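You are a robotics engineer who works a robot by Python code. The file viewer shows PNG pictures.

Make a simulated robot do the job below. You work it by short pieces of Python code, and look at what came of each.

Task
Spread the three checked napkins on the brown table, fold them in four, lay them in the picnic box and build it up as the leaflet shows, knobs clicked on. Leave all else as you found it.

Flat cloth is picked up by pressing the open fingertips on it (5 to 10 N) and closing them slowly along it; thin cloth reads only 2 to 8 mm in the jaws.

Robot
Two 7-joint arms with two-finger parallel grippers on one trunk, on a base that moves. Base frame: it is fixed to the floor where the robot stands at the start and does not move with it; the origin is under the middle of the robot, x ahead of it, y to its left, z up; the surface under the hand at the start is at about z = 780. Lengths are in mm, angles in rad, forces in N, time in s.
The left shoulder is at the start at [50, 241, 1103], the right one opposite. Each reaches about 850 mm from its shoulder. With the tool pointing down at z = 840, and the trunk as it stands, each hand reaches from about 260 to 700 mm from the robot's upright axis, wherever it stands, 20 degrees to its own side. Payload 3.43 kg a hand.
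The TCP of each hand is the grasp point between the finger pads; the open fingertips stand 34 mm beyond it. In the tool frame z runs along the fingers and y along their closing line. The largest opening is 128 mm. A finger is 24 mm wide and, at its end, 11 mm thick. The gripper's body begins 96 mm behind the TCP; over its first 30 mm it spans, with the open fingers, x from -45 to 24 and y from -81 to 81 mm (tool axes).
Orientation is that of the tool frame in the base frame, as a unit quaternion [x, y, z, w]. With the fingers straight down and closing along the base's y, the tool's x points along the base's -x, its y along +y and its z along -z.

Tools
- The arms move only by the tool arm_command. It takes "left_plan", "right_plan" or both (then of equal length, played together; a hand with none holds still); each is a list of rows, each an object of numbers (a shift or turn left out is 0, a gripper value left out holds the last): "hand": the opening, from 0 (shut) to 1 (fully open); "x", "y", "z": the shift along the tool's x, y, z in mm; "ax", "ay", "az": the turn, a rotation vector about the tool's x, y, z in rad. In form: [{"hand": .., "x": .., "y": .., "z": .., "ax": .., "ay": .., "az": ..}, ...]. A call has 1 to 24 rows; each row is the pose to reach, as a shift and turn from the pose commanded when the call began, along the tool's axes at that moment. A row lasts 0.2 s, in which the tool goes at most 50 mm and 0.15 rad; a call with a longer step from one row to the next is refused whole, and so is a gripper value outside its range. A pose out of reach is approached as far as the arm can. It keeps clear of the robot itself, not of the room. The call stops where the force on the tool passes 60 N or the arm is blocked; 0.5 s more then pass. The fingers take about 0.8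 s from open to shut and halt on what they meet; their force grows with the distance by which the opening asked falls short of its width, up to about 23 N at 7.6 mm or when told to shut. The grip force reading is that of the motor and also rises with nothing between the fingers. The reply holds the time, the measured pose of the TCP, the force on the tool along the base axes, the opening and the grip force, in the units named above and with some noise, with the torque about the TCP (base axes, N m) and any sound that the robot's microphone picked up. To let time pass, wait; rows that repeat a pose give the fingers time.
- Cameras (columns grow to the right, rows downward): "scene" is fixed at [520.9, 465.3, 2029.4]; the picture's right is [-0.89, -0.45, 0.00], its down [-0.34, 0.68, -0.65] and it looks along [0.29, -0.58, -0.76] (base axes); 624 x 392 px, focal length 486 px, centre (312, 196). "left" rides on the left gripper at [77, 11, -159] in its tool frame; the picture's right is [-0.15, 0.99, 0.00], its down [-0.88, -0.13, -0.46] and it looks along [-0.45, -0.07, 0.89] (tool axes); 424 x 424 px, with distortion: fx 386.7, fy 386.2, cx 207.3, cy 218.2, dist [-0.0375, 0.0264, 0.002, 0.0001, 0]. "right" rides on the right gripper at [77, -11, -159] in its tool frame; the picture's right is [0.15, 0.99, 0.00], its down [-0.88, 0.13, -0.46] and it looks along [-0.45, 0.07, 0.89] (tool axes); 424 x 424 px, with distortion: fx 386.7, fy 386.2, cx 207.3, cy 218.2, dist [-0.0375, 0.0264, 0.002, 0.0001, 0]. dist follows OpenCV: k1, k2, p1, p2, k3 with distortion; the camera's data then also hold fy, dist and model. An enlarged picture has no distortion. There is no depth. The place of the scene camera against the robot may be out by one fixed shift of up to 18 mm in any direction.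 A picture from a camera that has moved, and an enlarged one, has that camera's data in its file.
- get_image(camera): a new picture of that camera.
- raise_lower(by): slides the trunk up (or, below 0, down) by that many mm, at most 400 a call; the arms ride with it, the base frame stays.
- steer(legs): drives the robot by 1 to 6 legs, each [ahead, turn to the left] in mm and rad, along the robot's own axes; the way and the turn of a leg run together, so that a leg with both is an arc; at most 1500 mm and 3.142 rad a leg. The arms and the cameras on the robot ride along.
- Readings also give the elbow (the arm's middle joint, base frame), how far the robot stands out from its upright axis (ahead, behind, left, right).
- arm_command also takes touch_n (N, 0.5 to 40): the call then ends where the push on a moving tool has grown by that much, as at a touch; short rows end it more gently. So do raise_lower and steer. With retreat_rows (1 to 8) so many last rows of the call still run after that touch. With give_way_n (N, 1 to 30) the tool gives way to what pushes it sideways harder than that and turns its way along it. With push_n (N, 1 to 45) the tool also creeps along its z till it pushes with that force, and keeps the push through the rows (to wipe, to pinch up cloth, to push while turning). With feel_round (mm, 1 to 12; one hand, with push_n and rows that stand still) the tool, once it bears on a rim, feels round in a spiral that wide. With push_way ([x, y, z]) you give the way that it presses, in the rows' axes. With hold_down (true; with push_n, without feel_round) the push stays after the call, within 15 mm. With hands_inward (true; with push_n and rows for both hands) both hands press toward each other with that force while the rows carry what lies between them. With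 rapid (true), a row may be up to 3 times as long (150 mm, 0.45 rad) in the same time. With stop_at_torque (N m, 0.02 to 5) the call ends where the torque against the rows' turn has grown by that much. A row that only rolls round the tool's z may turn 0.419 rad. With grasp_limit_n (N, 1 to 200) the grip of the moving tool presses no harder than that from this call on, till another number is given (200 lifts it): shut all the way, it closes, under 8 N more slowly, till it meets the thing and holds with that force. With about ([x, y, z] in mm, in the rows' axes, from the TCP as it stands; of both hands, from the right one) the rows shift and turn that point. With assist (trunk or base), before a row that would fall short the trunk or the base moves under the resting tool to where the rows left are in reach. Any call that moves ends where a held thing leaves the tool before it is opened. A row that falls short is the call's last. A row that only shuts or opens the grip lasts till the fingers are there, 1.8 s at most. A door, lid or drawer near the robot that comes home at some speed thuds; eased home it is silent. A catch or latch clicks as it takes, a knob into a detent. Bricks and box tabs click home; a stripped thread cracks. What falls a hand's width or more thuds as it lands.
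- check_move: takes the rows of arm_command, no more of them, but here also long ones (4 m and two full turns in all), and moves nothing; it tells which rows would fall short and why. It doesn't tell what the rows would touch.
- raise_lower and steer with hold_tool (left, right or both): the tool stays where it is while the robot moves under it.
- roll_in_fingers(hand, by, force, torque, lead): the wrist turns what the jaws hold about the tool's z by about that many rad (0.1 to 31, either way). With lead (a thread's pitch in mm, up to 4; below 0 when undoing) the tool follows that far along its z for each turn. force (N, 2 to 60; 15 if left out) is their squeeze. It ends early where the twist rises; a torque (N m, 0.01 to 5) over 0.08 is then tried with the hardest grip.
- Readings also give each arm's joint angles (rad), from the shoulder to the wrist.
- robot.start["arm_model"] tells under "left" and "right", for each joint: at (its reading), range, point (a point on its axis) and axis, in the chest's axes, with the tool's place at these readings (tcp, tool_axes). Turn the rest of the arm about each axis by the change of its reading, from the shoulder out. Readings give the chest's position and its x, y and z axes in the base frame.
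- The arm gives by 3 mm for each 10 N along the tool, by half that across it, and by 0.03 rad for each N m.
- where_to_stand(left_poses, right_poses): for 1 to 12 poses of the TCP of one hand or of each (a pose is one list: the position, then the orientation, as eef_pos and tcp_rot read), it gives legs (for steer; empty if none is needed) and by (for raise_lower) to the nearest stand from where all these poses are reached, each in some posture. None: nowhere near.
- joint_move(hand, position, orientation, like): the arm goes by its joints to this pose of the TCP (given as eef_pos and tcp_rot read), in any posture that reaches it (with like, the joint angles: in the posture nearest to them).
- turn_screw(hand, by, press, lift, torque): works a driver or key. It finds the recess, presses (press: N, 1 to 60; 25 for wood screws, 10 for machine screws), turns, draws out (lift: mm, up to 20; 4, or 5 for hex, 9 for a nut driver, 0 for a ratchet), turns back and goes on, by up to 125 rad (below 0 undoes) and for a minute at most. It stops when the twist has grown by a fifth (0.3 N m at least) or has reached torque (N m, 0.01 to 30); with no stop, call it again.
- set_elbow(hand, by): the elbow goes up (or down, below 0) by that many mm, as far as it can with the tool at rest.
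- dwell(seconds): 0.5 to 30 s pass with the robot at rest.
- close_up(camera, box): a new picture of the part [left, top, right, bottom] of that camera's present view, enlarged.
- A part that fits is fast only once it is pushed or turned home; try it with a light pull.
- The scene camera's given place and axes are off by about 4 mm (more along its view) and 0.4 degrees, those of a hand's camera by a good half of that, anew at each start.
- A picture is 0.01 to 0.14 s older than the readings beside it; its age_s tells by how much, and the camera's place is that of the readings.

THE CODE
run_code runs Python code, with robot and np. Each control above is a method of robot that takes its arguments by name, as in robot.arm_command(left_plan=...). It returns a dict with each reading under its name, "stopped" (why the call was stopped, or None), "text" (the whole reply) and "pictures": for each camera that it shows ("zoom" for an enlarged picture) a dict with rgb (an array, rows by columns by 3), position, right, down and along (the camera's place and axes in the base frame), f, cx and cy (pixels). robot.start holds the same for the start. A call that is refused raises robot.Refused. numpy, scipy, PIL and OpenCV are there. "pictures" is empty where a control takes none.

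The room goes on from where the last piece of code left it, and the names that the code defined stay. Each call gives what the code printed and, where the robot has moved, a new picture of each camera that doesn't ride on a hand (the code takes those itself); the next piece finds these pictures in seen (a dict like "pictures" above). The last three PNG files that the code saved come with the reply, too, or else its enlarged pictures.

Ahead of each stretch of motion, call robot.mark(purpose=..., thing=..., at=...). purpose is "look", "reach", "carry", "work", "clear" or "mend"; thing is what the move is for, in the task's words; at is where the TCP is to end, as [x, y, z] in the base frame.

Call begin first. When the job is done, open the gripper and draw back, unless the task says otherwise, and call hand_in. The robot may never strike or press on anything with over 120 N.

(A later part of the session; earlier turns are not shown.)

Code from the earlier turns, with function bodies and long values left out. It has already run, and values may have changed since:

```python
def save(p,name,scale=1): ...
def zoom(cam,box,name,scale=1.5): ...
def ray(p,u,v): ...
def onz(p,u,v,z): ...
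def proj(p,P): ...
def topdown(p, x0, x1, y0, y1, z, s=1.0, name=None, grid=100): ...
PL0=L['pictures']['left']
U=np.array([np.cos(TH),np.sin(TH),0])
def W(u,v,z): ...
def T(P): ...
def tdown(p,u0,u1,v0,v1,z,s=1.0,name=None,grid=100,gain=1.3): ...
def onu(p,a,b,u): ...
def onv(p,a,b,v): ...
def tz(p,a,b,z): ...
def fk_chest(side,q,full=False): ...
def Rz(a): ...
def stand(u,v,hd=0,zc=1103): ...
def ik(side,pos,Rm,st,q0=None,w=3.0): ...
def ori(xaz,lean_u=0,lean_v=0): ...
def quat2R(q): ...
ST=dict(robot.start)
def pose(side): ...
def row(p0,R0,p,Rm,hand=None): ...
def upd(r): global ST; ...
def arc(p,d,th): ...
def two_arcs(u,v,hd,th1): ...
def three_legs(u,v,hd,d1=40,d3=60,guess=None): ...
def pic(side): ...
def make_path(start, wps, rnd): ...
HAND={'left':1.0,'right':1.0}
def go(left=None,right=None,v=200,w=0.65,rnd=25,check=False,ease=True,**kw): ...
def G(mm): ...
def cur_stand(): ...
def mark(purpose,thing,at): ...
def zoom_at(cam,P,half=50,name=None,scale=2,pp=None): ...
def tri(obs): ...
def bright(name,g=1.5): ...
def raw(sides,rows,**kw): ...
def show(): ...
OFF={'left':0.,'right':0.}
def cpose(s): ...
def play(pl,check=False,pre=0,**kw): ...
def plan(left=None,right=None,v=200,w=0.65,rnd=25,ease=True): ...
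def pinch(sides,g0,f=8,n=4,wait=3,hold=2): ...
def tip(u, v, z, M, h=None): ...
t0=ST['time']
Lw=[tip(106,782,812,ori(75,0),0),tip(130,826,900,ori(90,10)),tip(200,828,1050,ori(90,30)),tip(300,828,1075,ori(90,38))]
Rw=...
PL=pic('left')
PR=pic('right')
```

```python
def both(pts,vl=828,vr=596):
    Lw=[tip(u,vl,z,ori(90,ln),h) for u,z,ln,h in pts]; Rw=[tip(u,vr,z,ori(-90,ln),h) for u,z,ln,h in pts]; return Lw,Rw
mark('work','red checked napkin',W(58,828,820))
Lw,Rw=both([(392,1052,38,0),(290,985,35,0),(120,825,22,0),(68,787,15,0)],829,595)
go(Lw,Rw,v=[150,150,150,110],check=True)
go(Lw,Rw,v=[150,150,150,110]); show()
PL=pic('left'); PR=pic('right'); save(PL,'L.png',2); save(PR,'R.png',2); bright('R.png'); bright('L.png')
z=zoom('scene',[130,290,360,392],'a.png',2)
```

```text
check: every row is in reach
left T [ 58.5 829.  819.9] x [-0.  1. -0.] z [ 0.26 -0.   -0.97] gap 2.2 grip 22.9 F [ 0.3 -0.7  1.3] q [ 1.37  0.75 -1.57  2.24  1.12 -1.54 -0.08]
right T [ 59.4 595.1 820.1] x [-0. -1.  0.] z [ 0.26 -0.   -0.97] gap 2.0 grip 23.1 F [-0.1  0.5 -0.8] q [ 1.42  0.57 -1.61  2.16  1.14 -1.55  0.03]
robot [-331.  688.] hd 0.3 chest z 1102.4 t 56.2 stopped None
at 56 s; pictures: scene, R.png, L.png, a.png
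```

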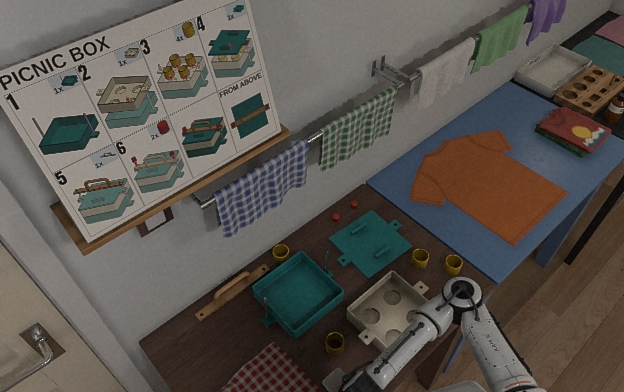

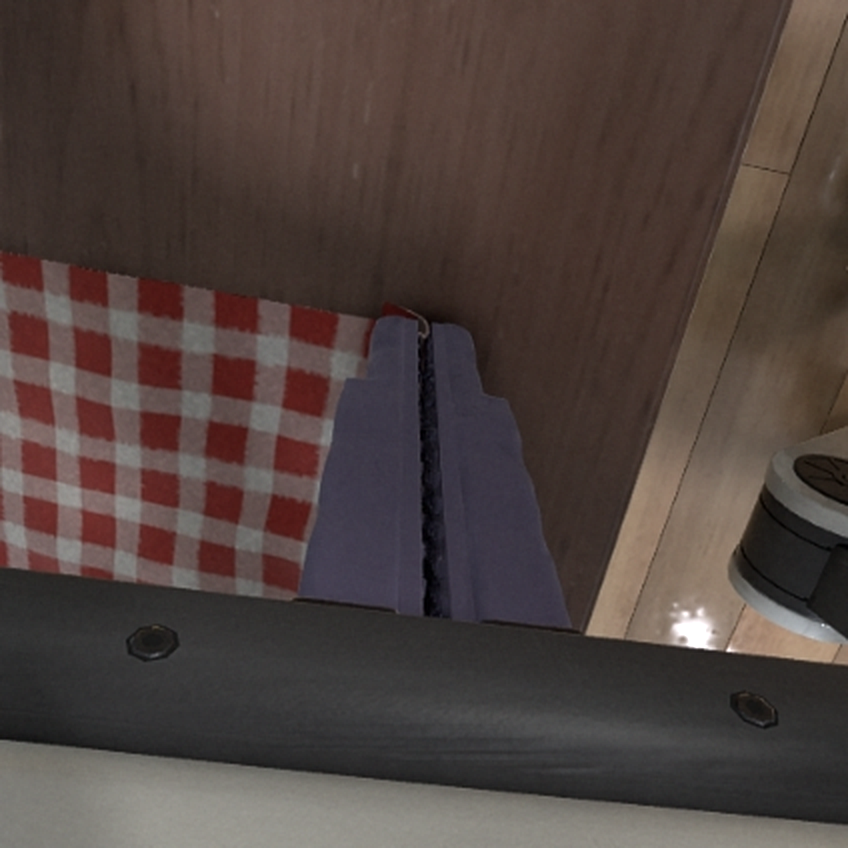

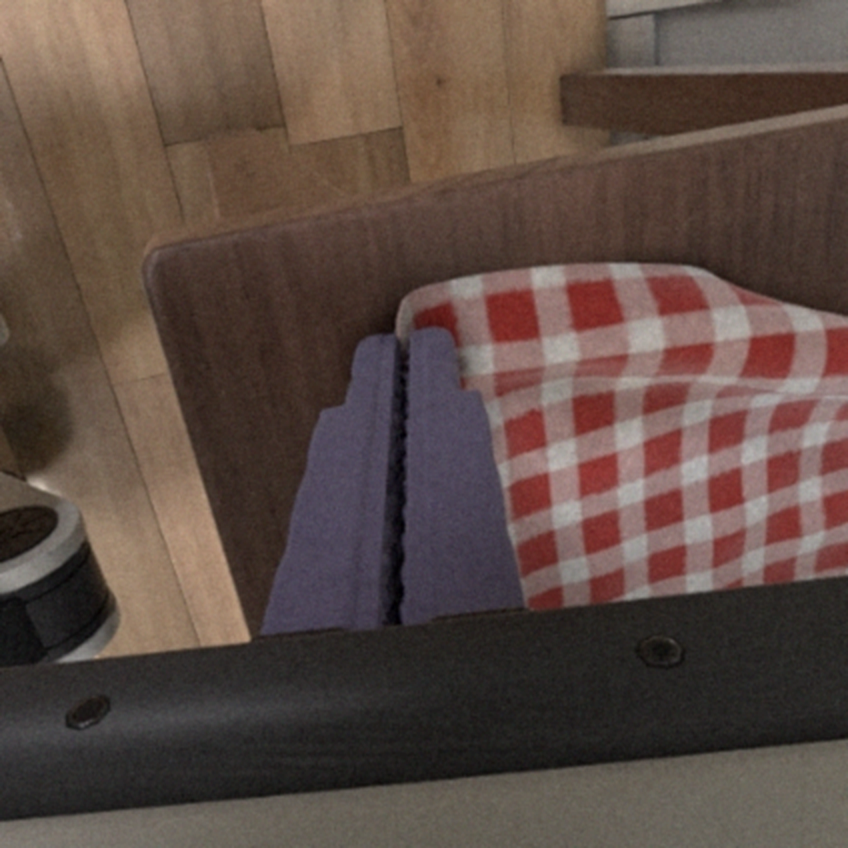

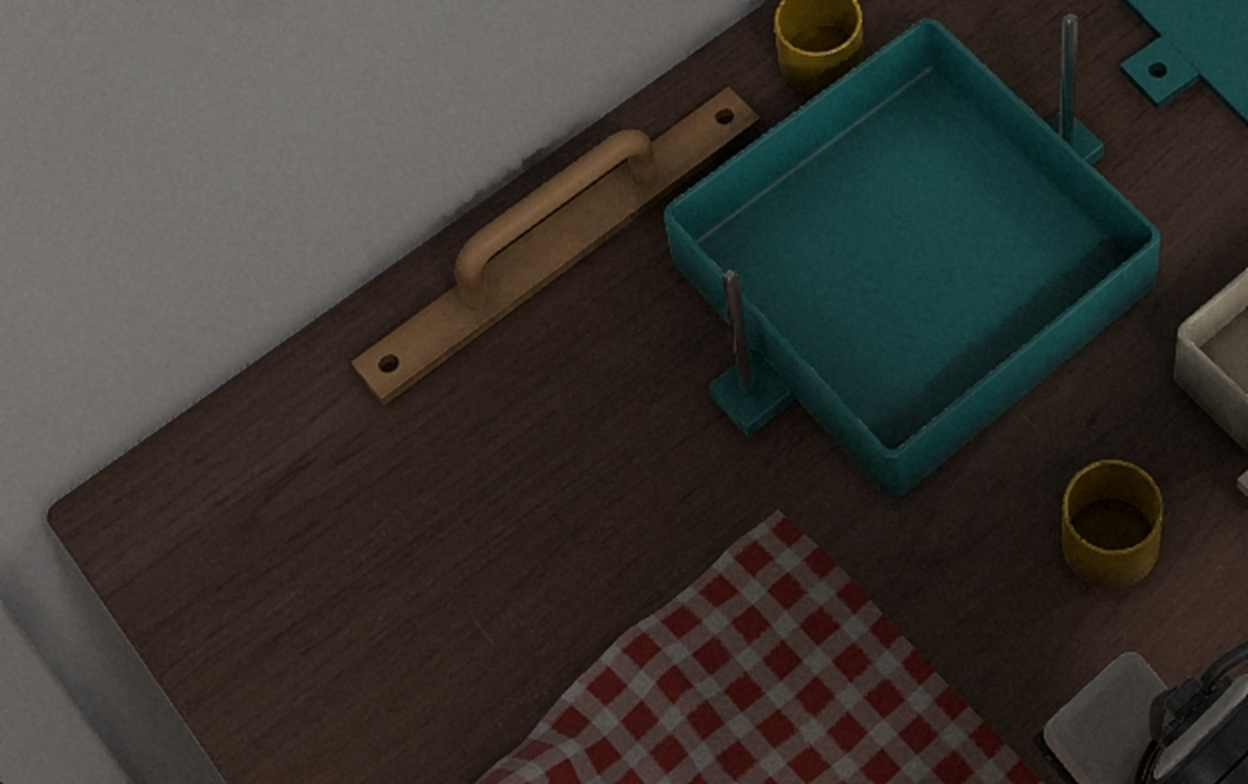

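```python
mark('clear','red checked napkin',W(170,828,990))
Lw,Rw=both([(58,789,15,G(44)),(62,830,12,G(60)),(170,950,0,G(128))],829,595)
go(Lw,Rw,v=[30,100,180]); show()
def views(z=781,u0=-20,u1=400,v0=520,v1=900,s=2.4):
    global PL,PR
    PL=pic('left'); PR=pic('right'); tdown(PL,u0,u1,v0,v1,z,s,'a.png',50); tdown(PR,u0,u1,v0,v1,z,s,'b.png',50)
views()
```

```text
left T [170.  828.9 984. ] x [0. 1. 0.] z [-0.  0. -1.] gap 128.0 grip 0.1 F [-0.2 -0.5 -0.7] q [ 1.72  0.5  -1.41  1.47  1.68 -1.81 -0.58]
right T [168.9 594.9 984.7] x [ 0.01 -1.   -0.  ] z [ 0.  0. -1.] gap 128.0 grip 0.1 F [-0.1 -0.3 -0.7] q [ 1.71  0.38 -1.39  1.42  1.66 -1.82 -0.52]
robot [-331.  688.] hd 0.3 chest z 1101.0 t 58.8 stopped None
at 59 s; pictures: scene, a.png, b.png
```

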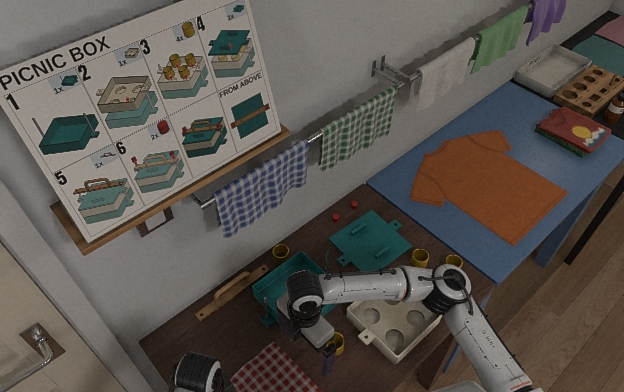

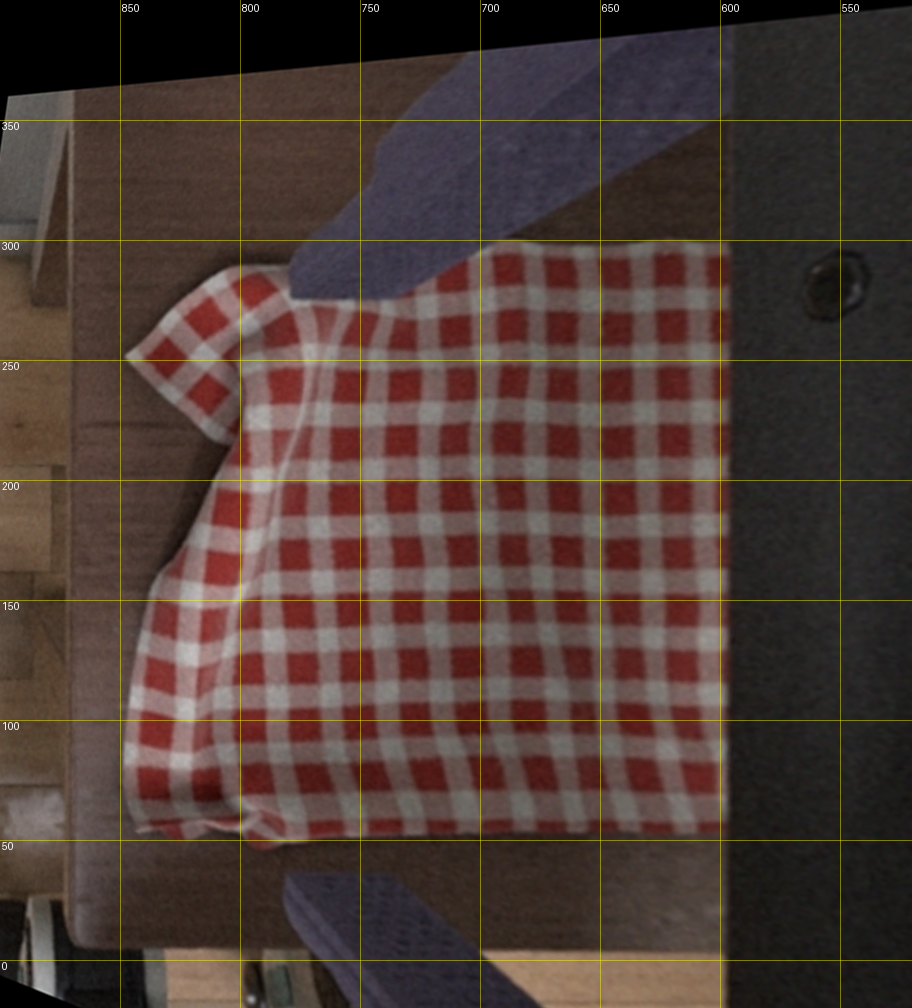

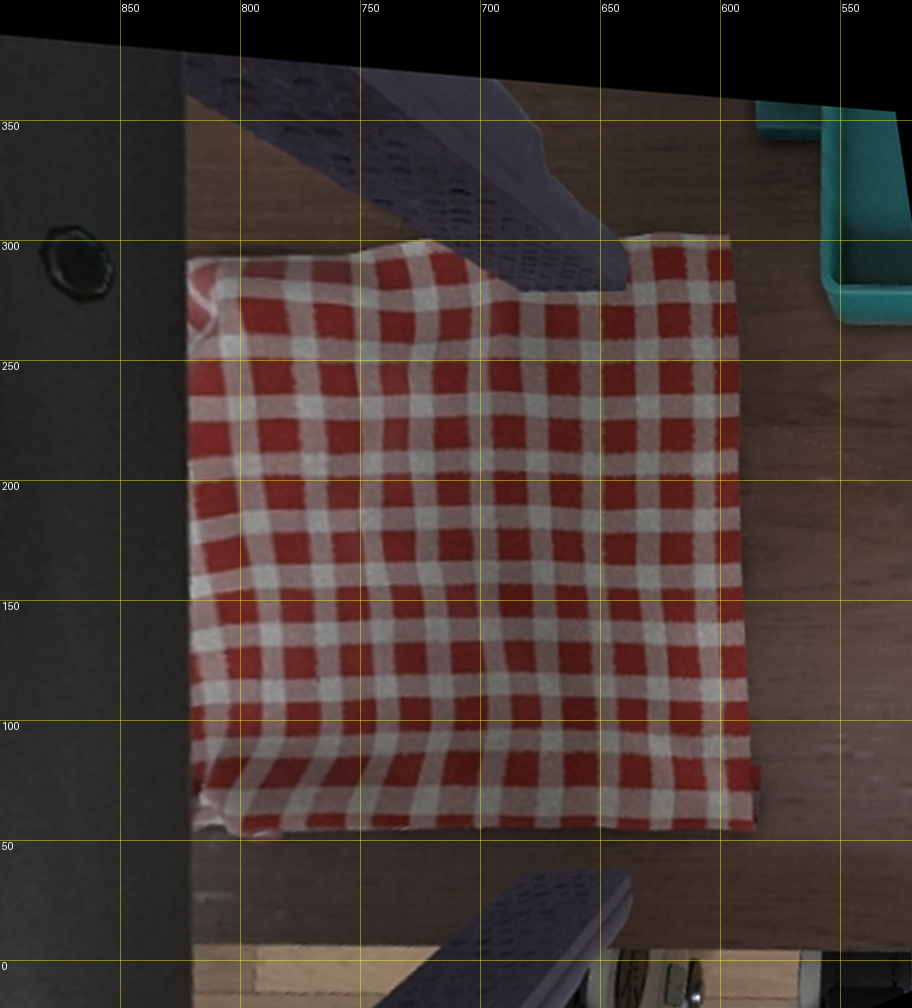

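```python
zl=zoom_at('left',W(250,825,785),50,None,pp=PL)
print(tz(PL,*proj(PL,W(252,847,781)),781))
mark('mend','red checked napkin',W(253,829,816))
go([tip(250,829,830,ori(130),0),tip(253,829,785,ori(135),0)],[tip(285,609,830,ori(-90),0),tip(289,609,785,ori(-90),0)],v=[180,90]); show()
mark('work','red checked napkin',W(354,847,816))
pl=plan([tip(354,847,785,ori(90),0)],[tip(354,603,785,ori(-90),0)],v=60)
r=play(pl,pre=3,push_n=6); show()
PL=pic('left'); PR=pic('right'); save(PL,'L.png',2); save(PR,'R.png',2); bright('R.png'); bright('L.png')
z=zoom('scene',[130,290,360,392],'a.png',2)
```

```text
[252.02 847.   781.  ]
left T [253.6 829.2 819. ] x [-0.71  0.71 -0.  ] z [ 0. -0. -1.] gap 0.0 grip 19.0 F [-0.2 -0.5 -1. ] q [ 1.46  0.33 -1.53  1.05  1.48 -1.52 -0.07]
right T [289.2 608.1 818.1] x [-0. -1.  0.] z [-0. -0. -1.] gap 0.0 grip 17.9 F [-0.1 -0.5 -1. ] q [ 1.46  0.01 -1.48  0.57  1.44 -1.53 -1.01]
robot [-331.  688.] hd 0.3 chest z 1103.6 t 61.3 stopped None
left T [278.8 833.5 816.3] x [-0.55  0.84  0.  ] z [-0.01 -0.   -1.  ] gap 0.0 grip 18.3 F [-3.1 -0.6  7.2] q [ 1.46  0.24 -1.52  0.82  1.48 -1.52 -0.4 ]
right T [303.6 607.3 815.6] x [-0. -1. -0.] z [-0.  0. -1.] gap 0.0 grip 18.3 F [-3.1 -0.5  5.8] q [ 1.47 -0.18 -1.47  0.16  1.44 -1.5  -1.23]
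robot [-331.  688.] hd 0.3 chest z 1103.6 t 62.9 stopped None
at 63 s; pictures: scene, R.png, L.png, a.png
```

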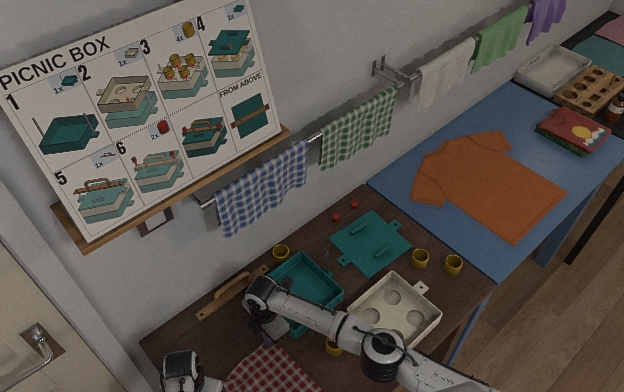

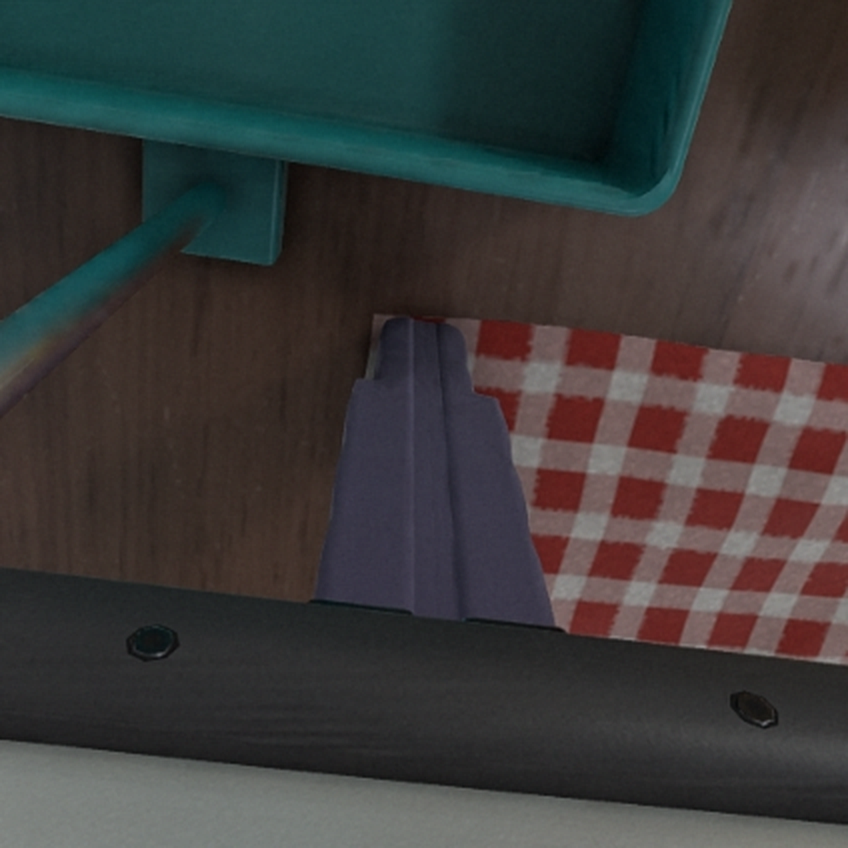

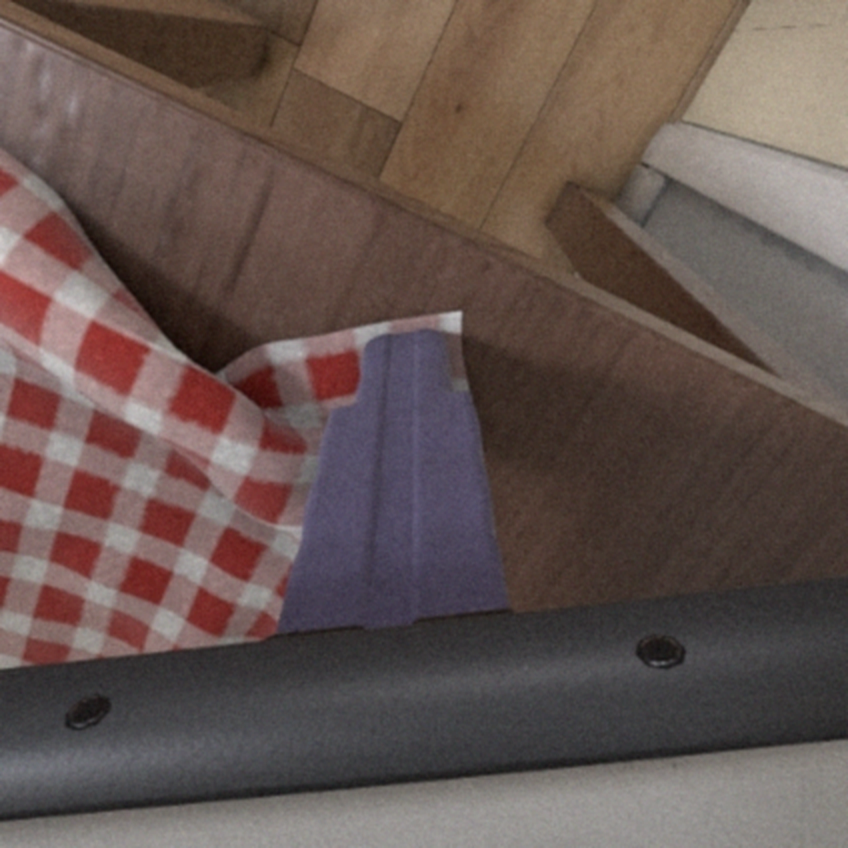

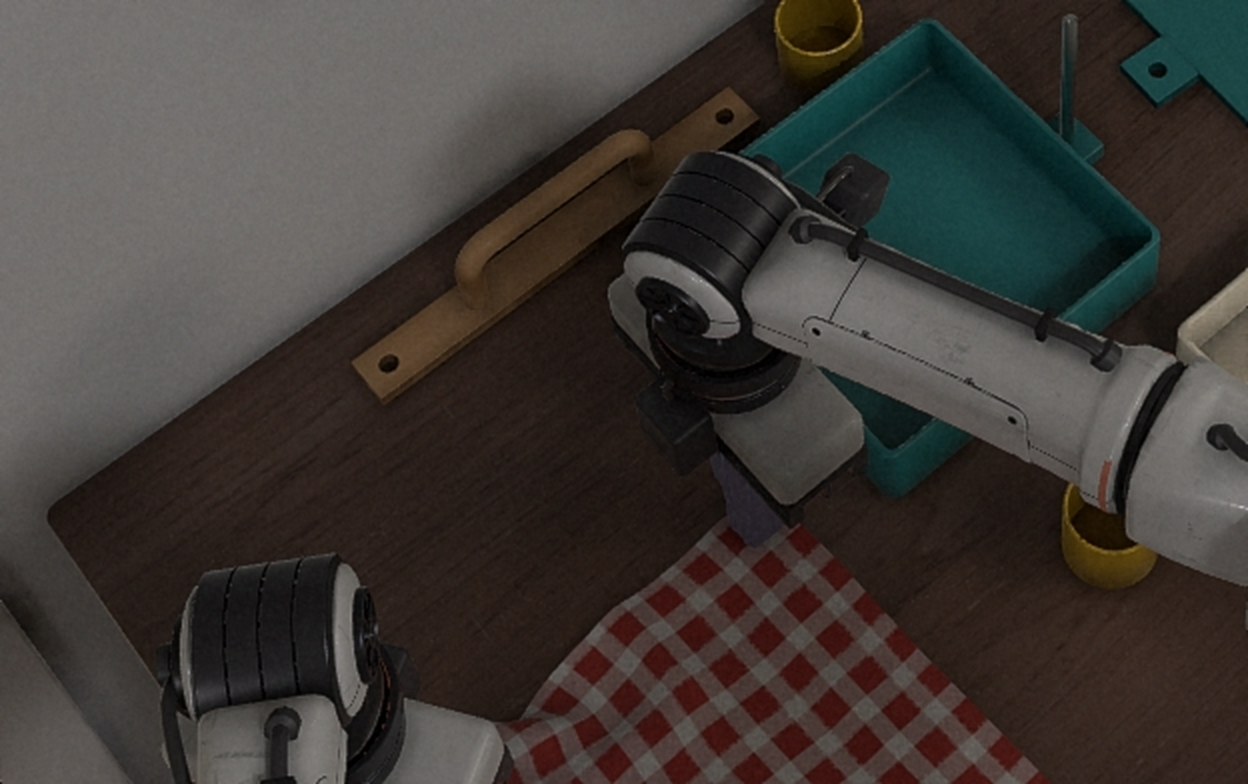

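```python
print(r['text'][:400])
def tipz(s): p,Rm=pose(s); return (p+34*Rm[:,2])[2]
zl_,zr_=tipz('left'),tipz('right')
pl=plan([tip(312,848,zl_+1,ori(95,5),0),tip(362,849,zl_+3,ori(90,17),0)],[tip(314,604,zr_+1,ori(-90,6),0),tip(362,603,zr_+3,ori(-90,17),0)],v=50,w=0.5)
play(pl,check=True)
r=play(pl,push_n=6); show()
PL=pic('left'); PR=pic('right'); save(PL,'L.png',2); save(PR,'R.png',2); bright('R.png'); bright('L.png')
z=zoom('scene',[130,290,360,392],'a.png',2)
```

```text
time: 62.9
left_eef_pos: [929.0, 248.2, 816.3]
left_tcp_rot: [0.627, 0.779, -0.002, -0.002]
left_wrist_force: [-3.1, 0.6, 7.2]
left_ft_torque: [0.25, -0.09, 0.15]
left_finger_gap: 0.0
left_grasp_force: 18.3
left_joint angles: [1.457, 0.236, -1.518, 0.822, 1.478, -1.518, -0.403]
left_elbow: [741.0, 480.0, 1070.0]
right_eef_pos: [871.1, 28.2, 815.6]
right_tcp_rot: [-0.566, 0.824, 0.002, 0.001]
right
check: every row is in reach
left T [352.7 849.1 817.8] x [-0.  1.  0.] z [ 0.29  0.   -0.96] gap 0.0 grip 17.6 F [-2.4 -2.5  1.8] q [ 1.45  0.25 -1.52  0.8   1.31 -1.25 -0.99]
right T [351.8 603.4 817.2] x [-0. -1.  0.] z [ 0.29 -0.   -0.96] gap 0.0 grip 18.2 F [-1.3  0.   1.6] q [ 1.44  0.05 -1.51  0.65  1.27 -1.26 -0.93]
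robot [-331.  688.] hd 0.3 chest z 1103.6 t 65.5 stopped None
at 66 s; pictures: scene, R.png, L.png, a.png
```

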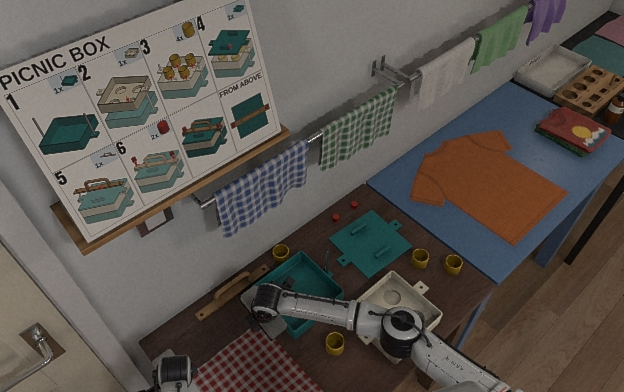

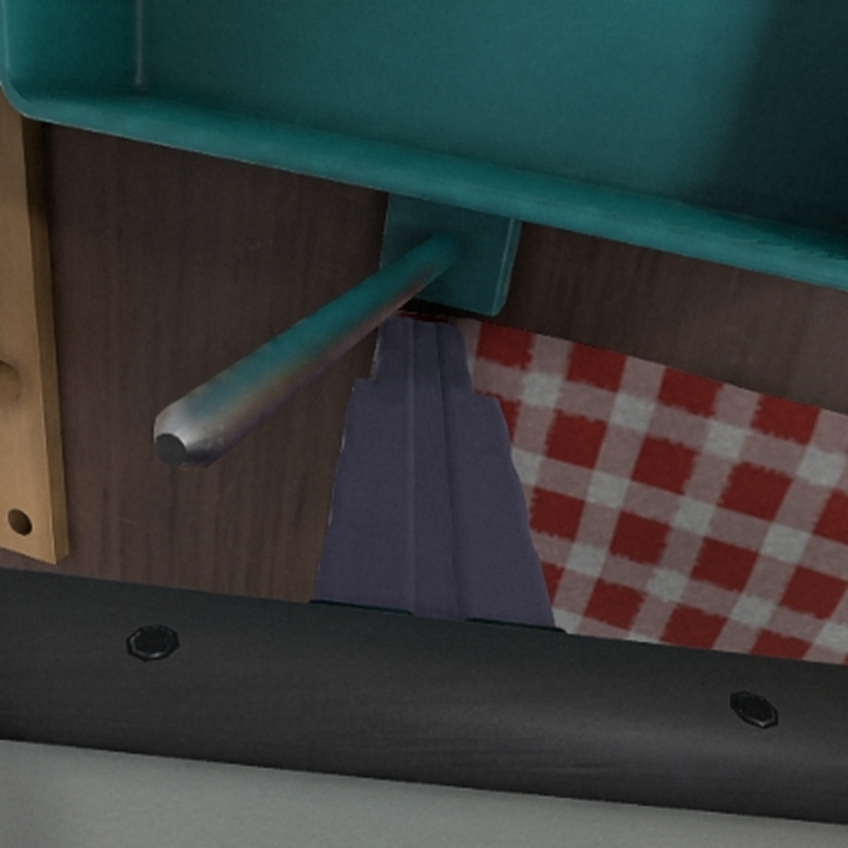

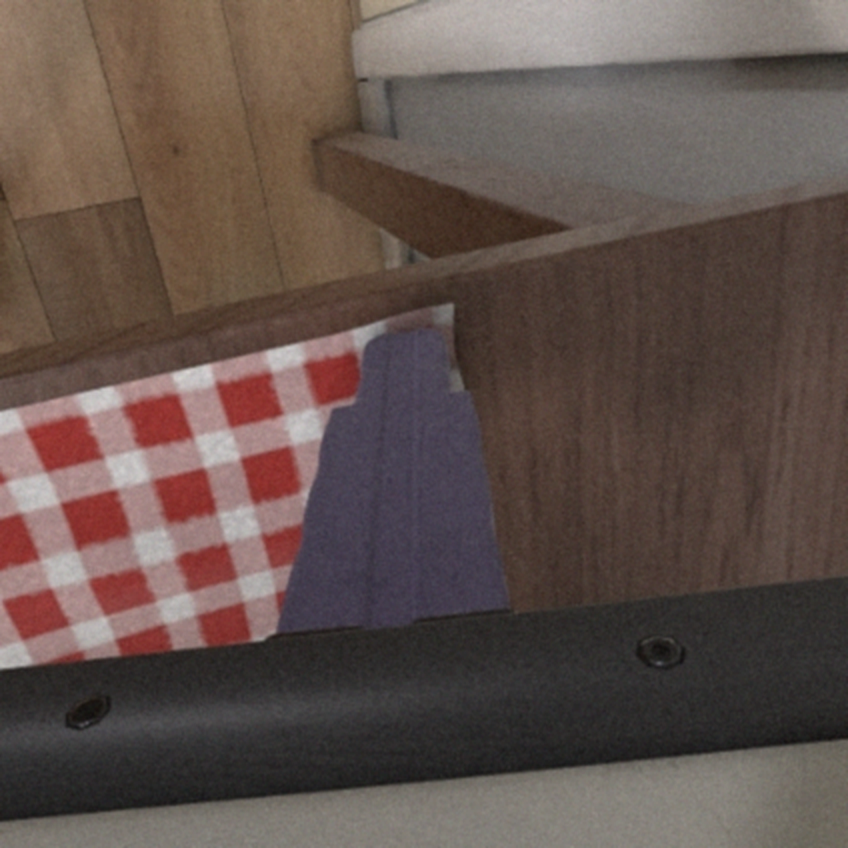

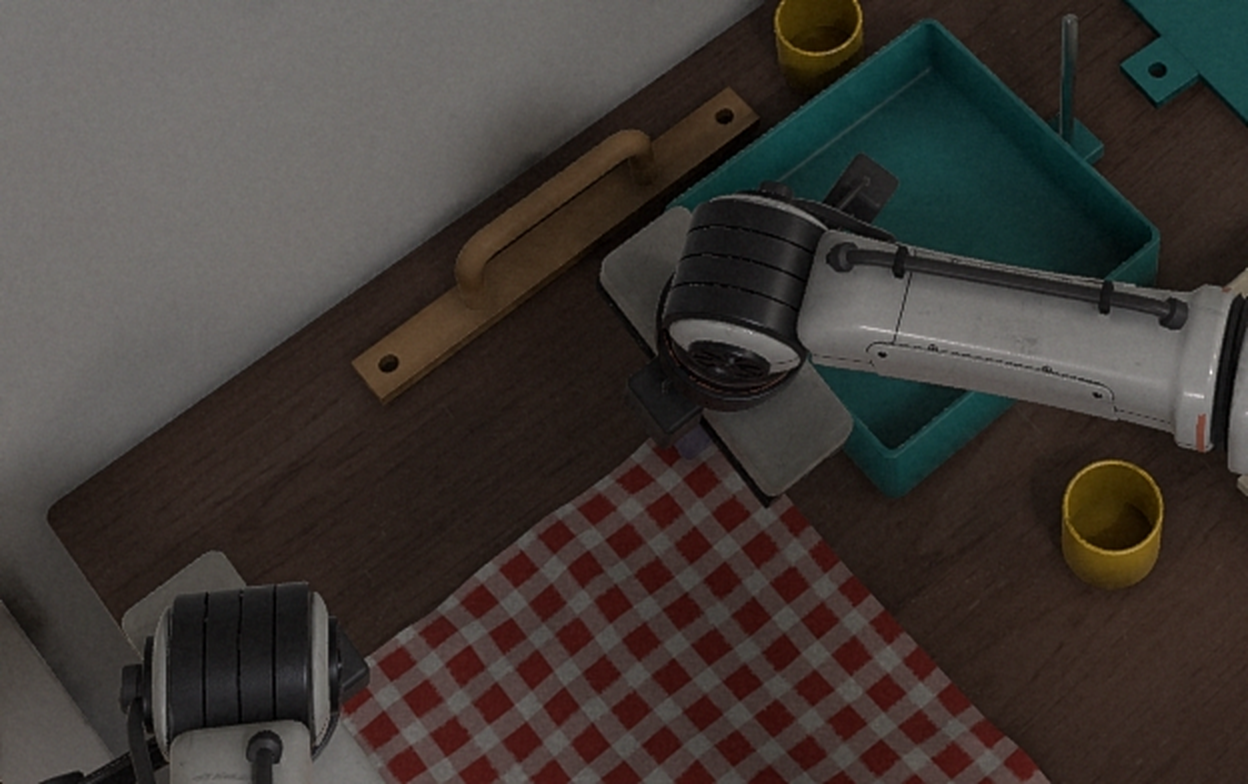

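```python
print(tz(PL0,590/2,214/2,0),tz(PL0,582/2,252/2,0),tz(PL0,625/2,215/2,0), tz(PL0,68/2,85/2,0),tz(PL0,68/2,125/2,0))
mark('clear','red checked napkin',W(235,835,990))
OFF['left']=OFF['right']=0.8
go([tip(352,849,830,ori(90,15),0),tip(235,835,950,ori(90,0),1)],[tip(352,606,830,ori(-90,15),0),tip(235,612,950,ori(-90,0),1)],v=[100,180]); show()
views(u0=20,u1=420)
```

```text
[ 34.73 801.97   0.  ] [ 88.05 807.9    0.  ] [ 24.88 850.04   0.  ] [27.11 87.93  0.  ] [76.8  89.51  0.  ]
left T [234.4 836.  983.4] x [0.01 1.   0.  ] z [ 0.01  0.   -1.  ] gap 128.0 grip 0.1 F [ 0.3 -2.5 -2. ] q [ 1.7   0.37 -1.4   1.13  1.58 -1.82 -0.81]
right T [234.4 610.7 982.7] x [-0. -1.  0.] z [ 0.01 -0.   -1.  ] gap 128.0 grip 0.0 F [ 0.7 -1.  -0.7] q [ 1.68  0.18 -1.35  1.01  1.53 -1.83 -0.74]
robot [-331.  688.] hd 0.3 chest z 1104.3 t 67.8 stopped None
at 68 s; pictures: scene, a.png, b.png
```

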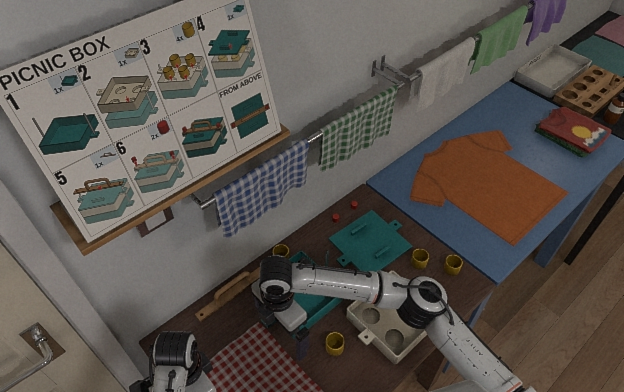

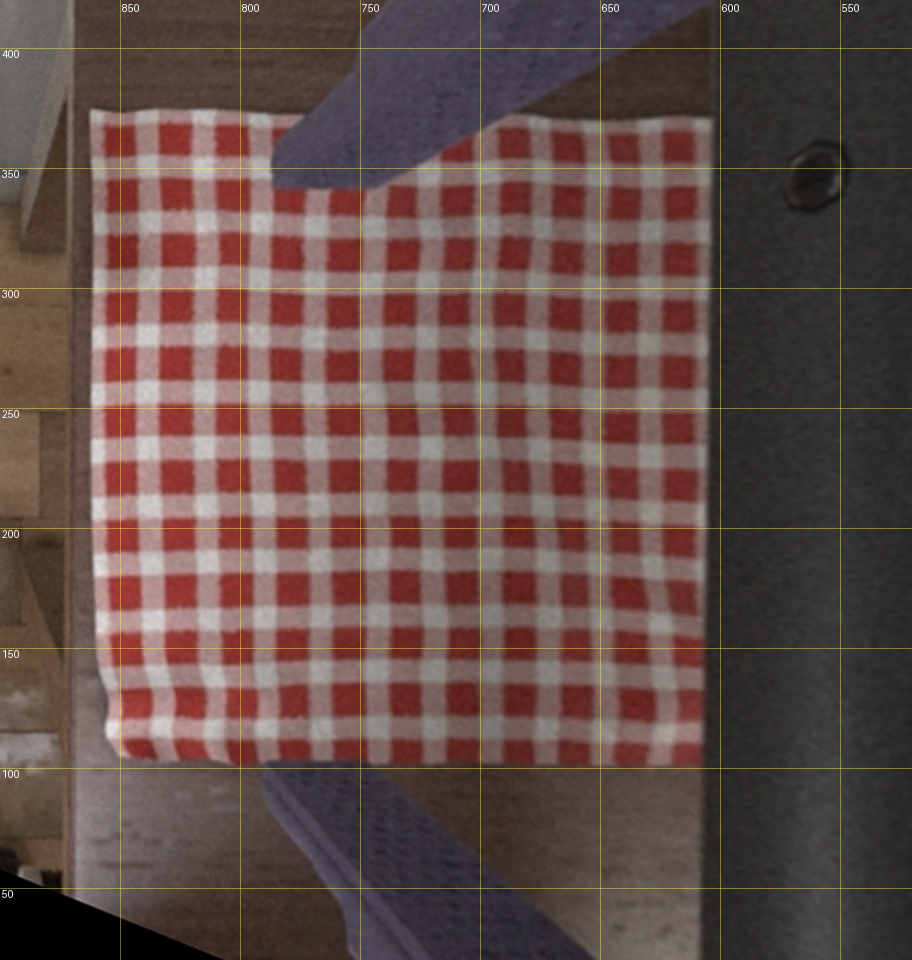

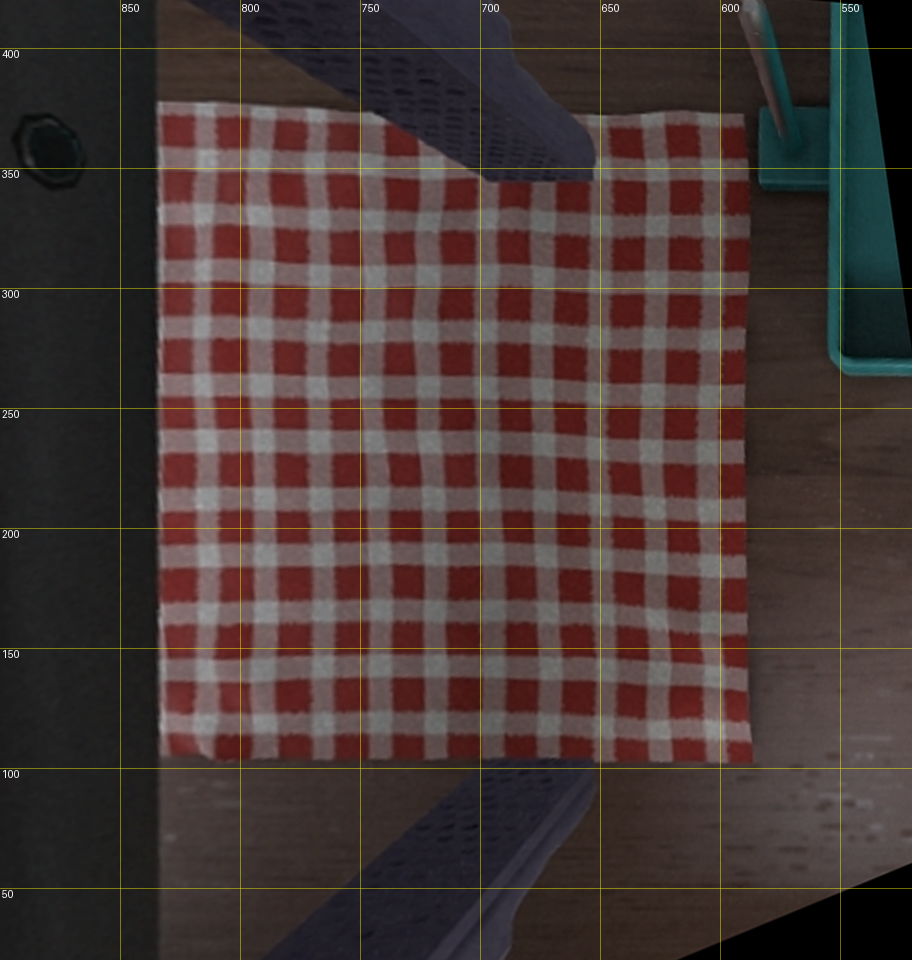

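```python
zl=zoom_at('left',W(115,845,783),40,'a.png',2,pp=PL); bright('a.png')
```

```text
at 68 s; pictures: a.png
```

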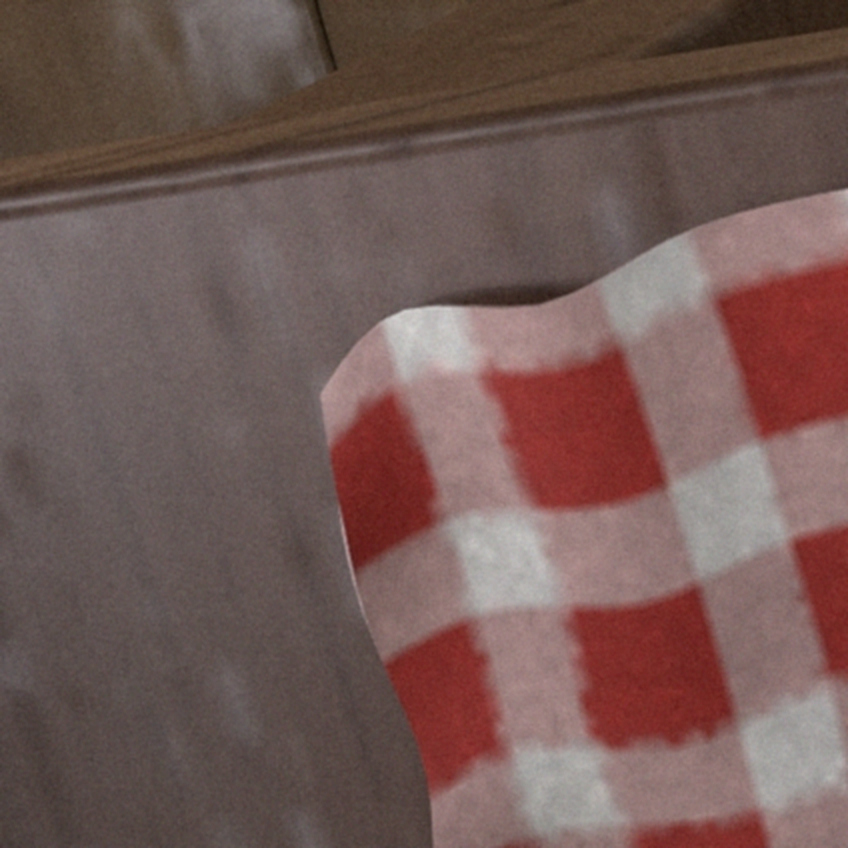

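```python
mark('reach','red checked napkin',W(351,848,816))
r=upd(robot.steer(legs=[[68.,-0.005]])); show()
g0=36
go([tip(352,849,830,ori(90),G(g0)),tip(352,849,785,None if False else ori(90),G(g0))],[tip(350,604,830,ori(-90),G(g0)),tip(350,604,785,ori(-90),G(g0))],v=[160,90],check=True)
go([tip(352,849,830,ori(90),G(g0)),tip(352,849,785,ori(90),G(g0))],[tip(350,604,830,ori(-90),G(g0)),tip(350,604,785,ori(-90),G(g0))],v=[160,90]); show()
PL=pic('left'); PR=pic('right'); save(PL,'L.png',2); save(PR,'R.png',2); bright('R.png'); bright('L.png')
```

```text
left T [302.4 832.  983.1] x [0.01 1.   0.  ] z [ 0.01  0.   -1.  ] gap 128.0 grip 0.0 F [-0.6 -1.6 -0.2] q [ 1.7   0.37 -1.4   1.13  1.58 -1.82 -0.81]
right T [301.4 607.2 982.1] x [-0.01 -1.    0.  ] z [ 0. -0. -1.] gap 128.0 grip 0.0 F [ 0.8 -0.8 -0.4] q [ 1.68  0.18 -1.35  1.01  1.53 -1.83 -0.74]
robot [-266.  687.] hd -0.2 chest z 1104.3 t 69.0 stopped None
check: every row is in reach
left T [352.4 849.4 819. ] x [-0.  1.  0.] z [-0.  0. -1.] gap 36.0 grip 0.0 F [-0.6 -1.1 -0.1] q [ 1.45  0.27 -1.49  0.82  1.45 -1.53 -1.01]
right T [350.1 604.3 819.3] x [-0. -1. -0.] z [ 0.  0. -1.] gap 35.8 grip 0.0 F [0.7 0.1 0.8] q [ 1.43  0.05 -1.42  0.67  1.37 -1.55 -0.97]
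robot [-265.  687.] hd -0.2 chest z 1104.4 t 71.3 stopped None
at 71 s; pictures: scene, R.png, L.png
```

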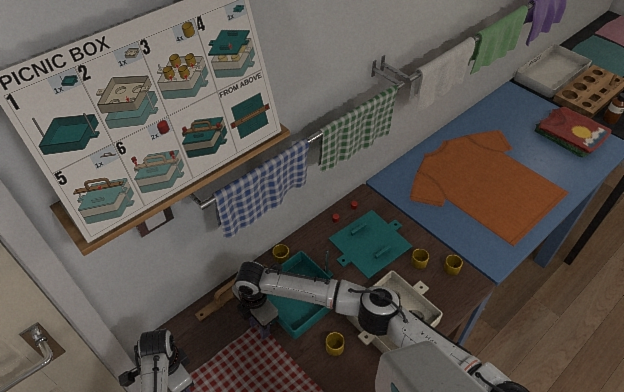

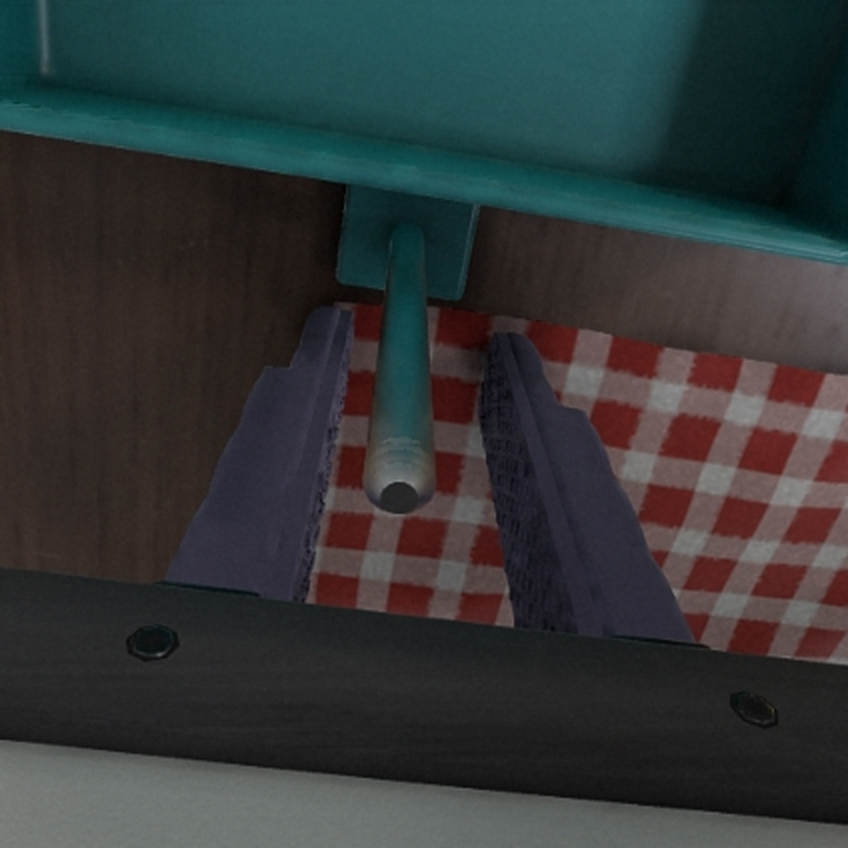

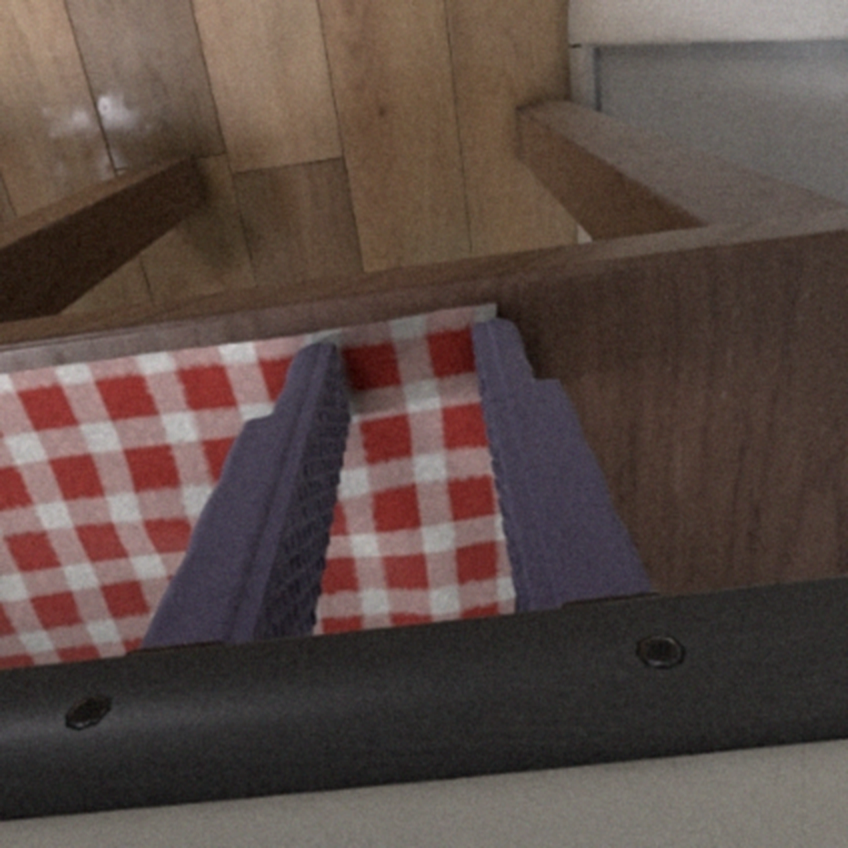

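```python
def pinch2(shifts,g0,f=6,n=5,wait=3,hold=2):
    args={}
    for s,d in shifts.items():
        p0,R0=pose(s); dl=R0.T@np.asarray(d,float)
        rows=[{'z':0.0} for i in range(wait)]
        for i in range(n):
            k=(i+1)/n; rows.append({'hand':G(g0)*(1-k),'x':float(dl[0]*k),'y':float(dl[1]*k),'z':float(dl[2]*k)})
        rows+=[dict(rows[-1]) for i in range(hold)]
        args[s+'_plan']=rows
    r=upd(robot.arm_command(**args,push_n=f))
    for s in shifts: HAND[s]=0.; OFF[s]=0.4*f
    if r['stopped']: print('STOPPED',r['stopped'])
    return r
mark('work','red checked napkin',W(334,849,816))
r=pinch2({'left':-18*U,'right':-18*U},36); show()
PL=pic('left'); PR=pic('right'); save(PL,'L.png',2); save(PR,'R.png',2); bright('R.png'); bright('L.png')
```

```text
left T [334.1 848.4 816.1] x [-0.  1.  0.] z [ 0.  0. -1.] gap 2.2 grip 22.9 F [ 1.7 -0.4  4.7] q [ 1.43  0.34 -1.48  0.98  1.44 -1.53 -0.92]
right T [333.2 604.6 815.6] x [ 0. -1. -0.] z [ 0.  0. -1.] gap 2.4 grip 5.1 F [2.2 1.6 5.9] q [ 1.41  0.12 -1.42  0.83  1.36 -1.56 -0.88]
robot [-265.  687.] hd -0.2 chest z 1104.4 t 73.8 stopped None
at 74 s; pictures: scene, R.png, L.png
```

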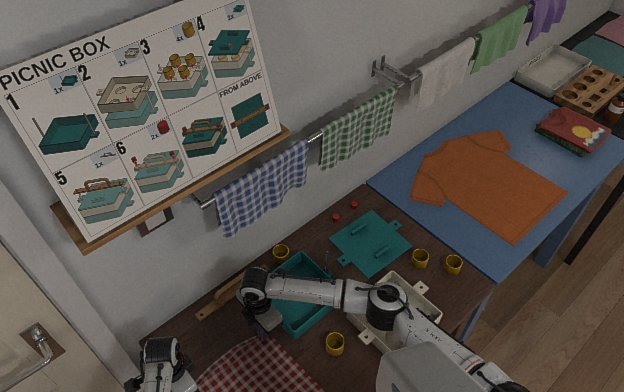

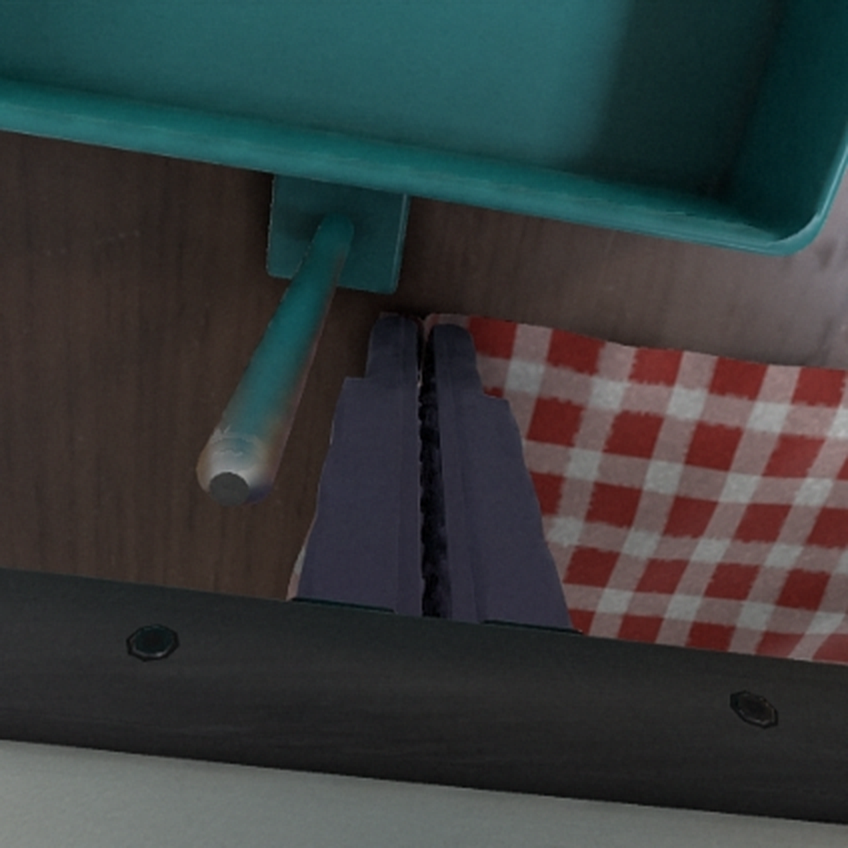

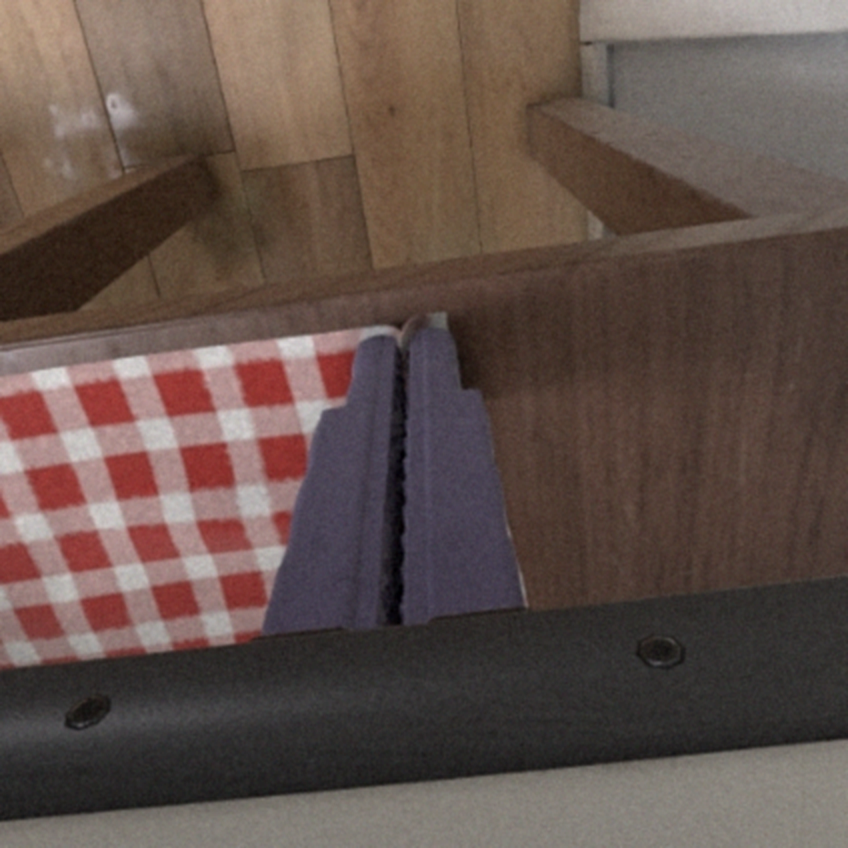

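```python
mark('work','red checked napkin',W(130,848,822))
pts=[(330,805,2,0),(305,848,8,0),(255,874,16,0),(200,866,24,0),(160,830,30,0),(146,796,30,0)]
Lw,Rw=both(pts,848,604)
go(Lw,Rw,v=[70,130,130,130,130,80],rnd=12,pre=1); show()
PL=pic('left'); PR=pic('right'); save(PL,'L.png',2); save(PR,'R.png',2); bright('R.png'); bright('L.png')
z=zoom('scene',[130,290,360,392],'a.png',2)
```

```text
left T [129.1 848.6 824.6] x [-0.  1. -0.] z [ 0.5  -0.   -0.87] gap 2.2 grip 23.4 F [-0.6 -2.4  0.9] q [ 1.32  0.86 -1.64  2.43  0.75 -1.54  0.04]
right T [127.9 603.7 824.6] x [-0.01 -1.   -0.  ] z [ 0.49 -0.   -0.87] gap 2.3 grip 4.7 F [-1.4 -1.2 -0.7] q [ 1.32  0.53 -1.63  2.29  0.78 -1.68  0.18]
robot [-265.  687.] hd -0.2 chest z 1104.4 t 77.6 stopped None
at 78 s; pictures: scene, R.png, L.png, a.png
```

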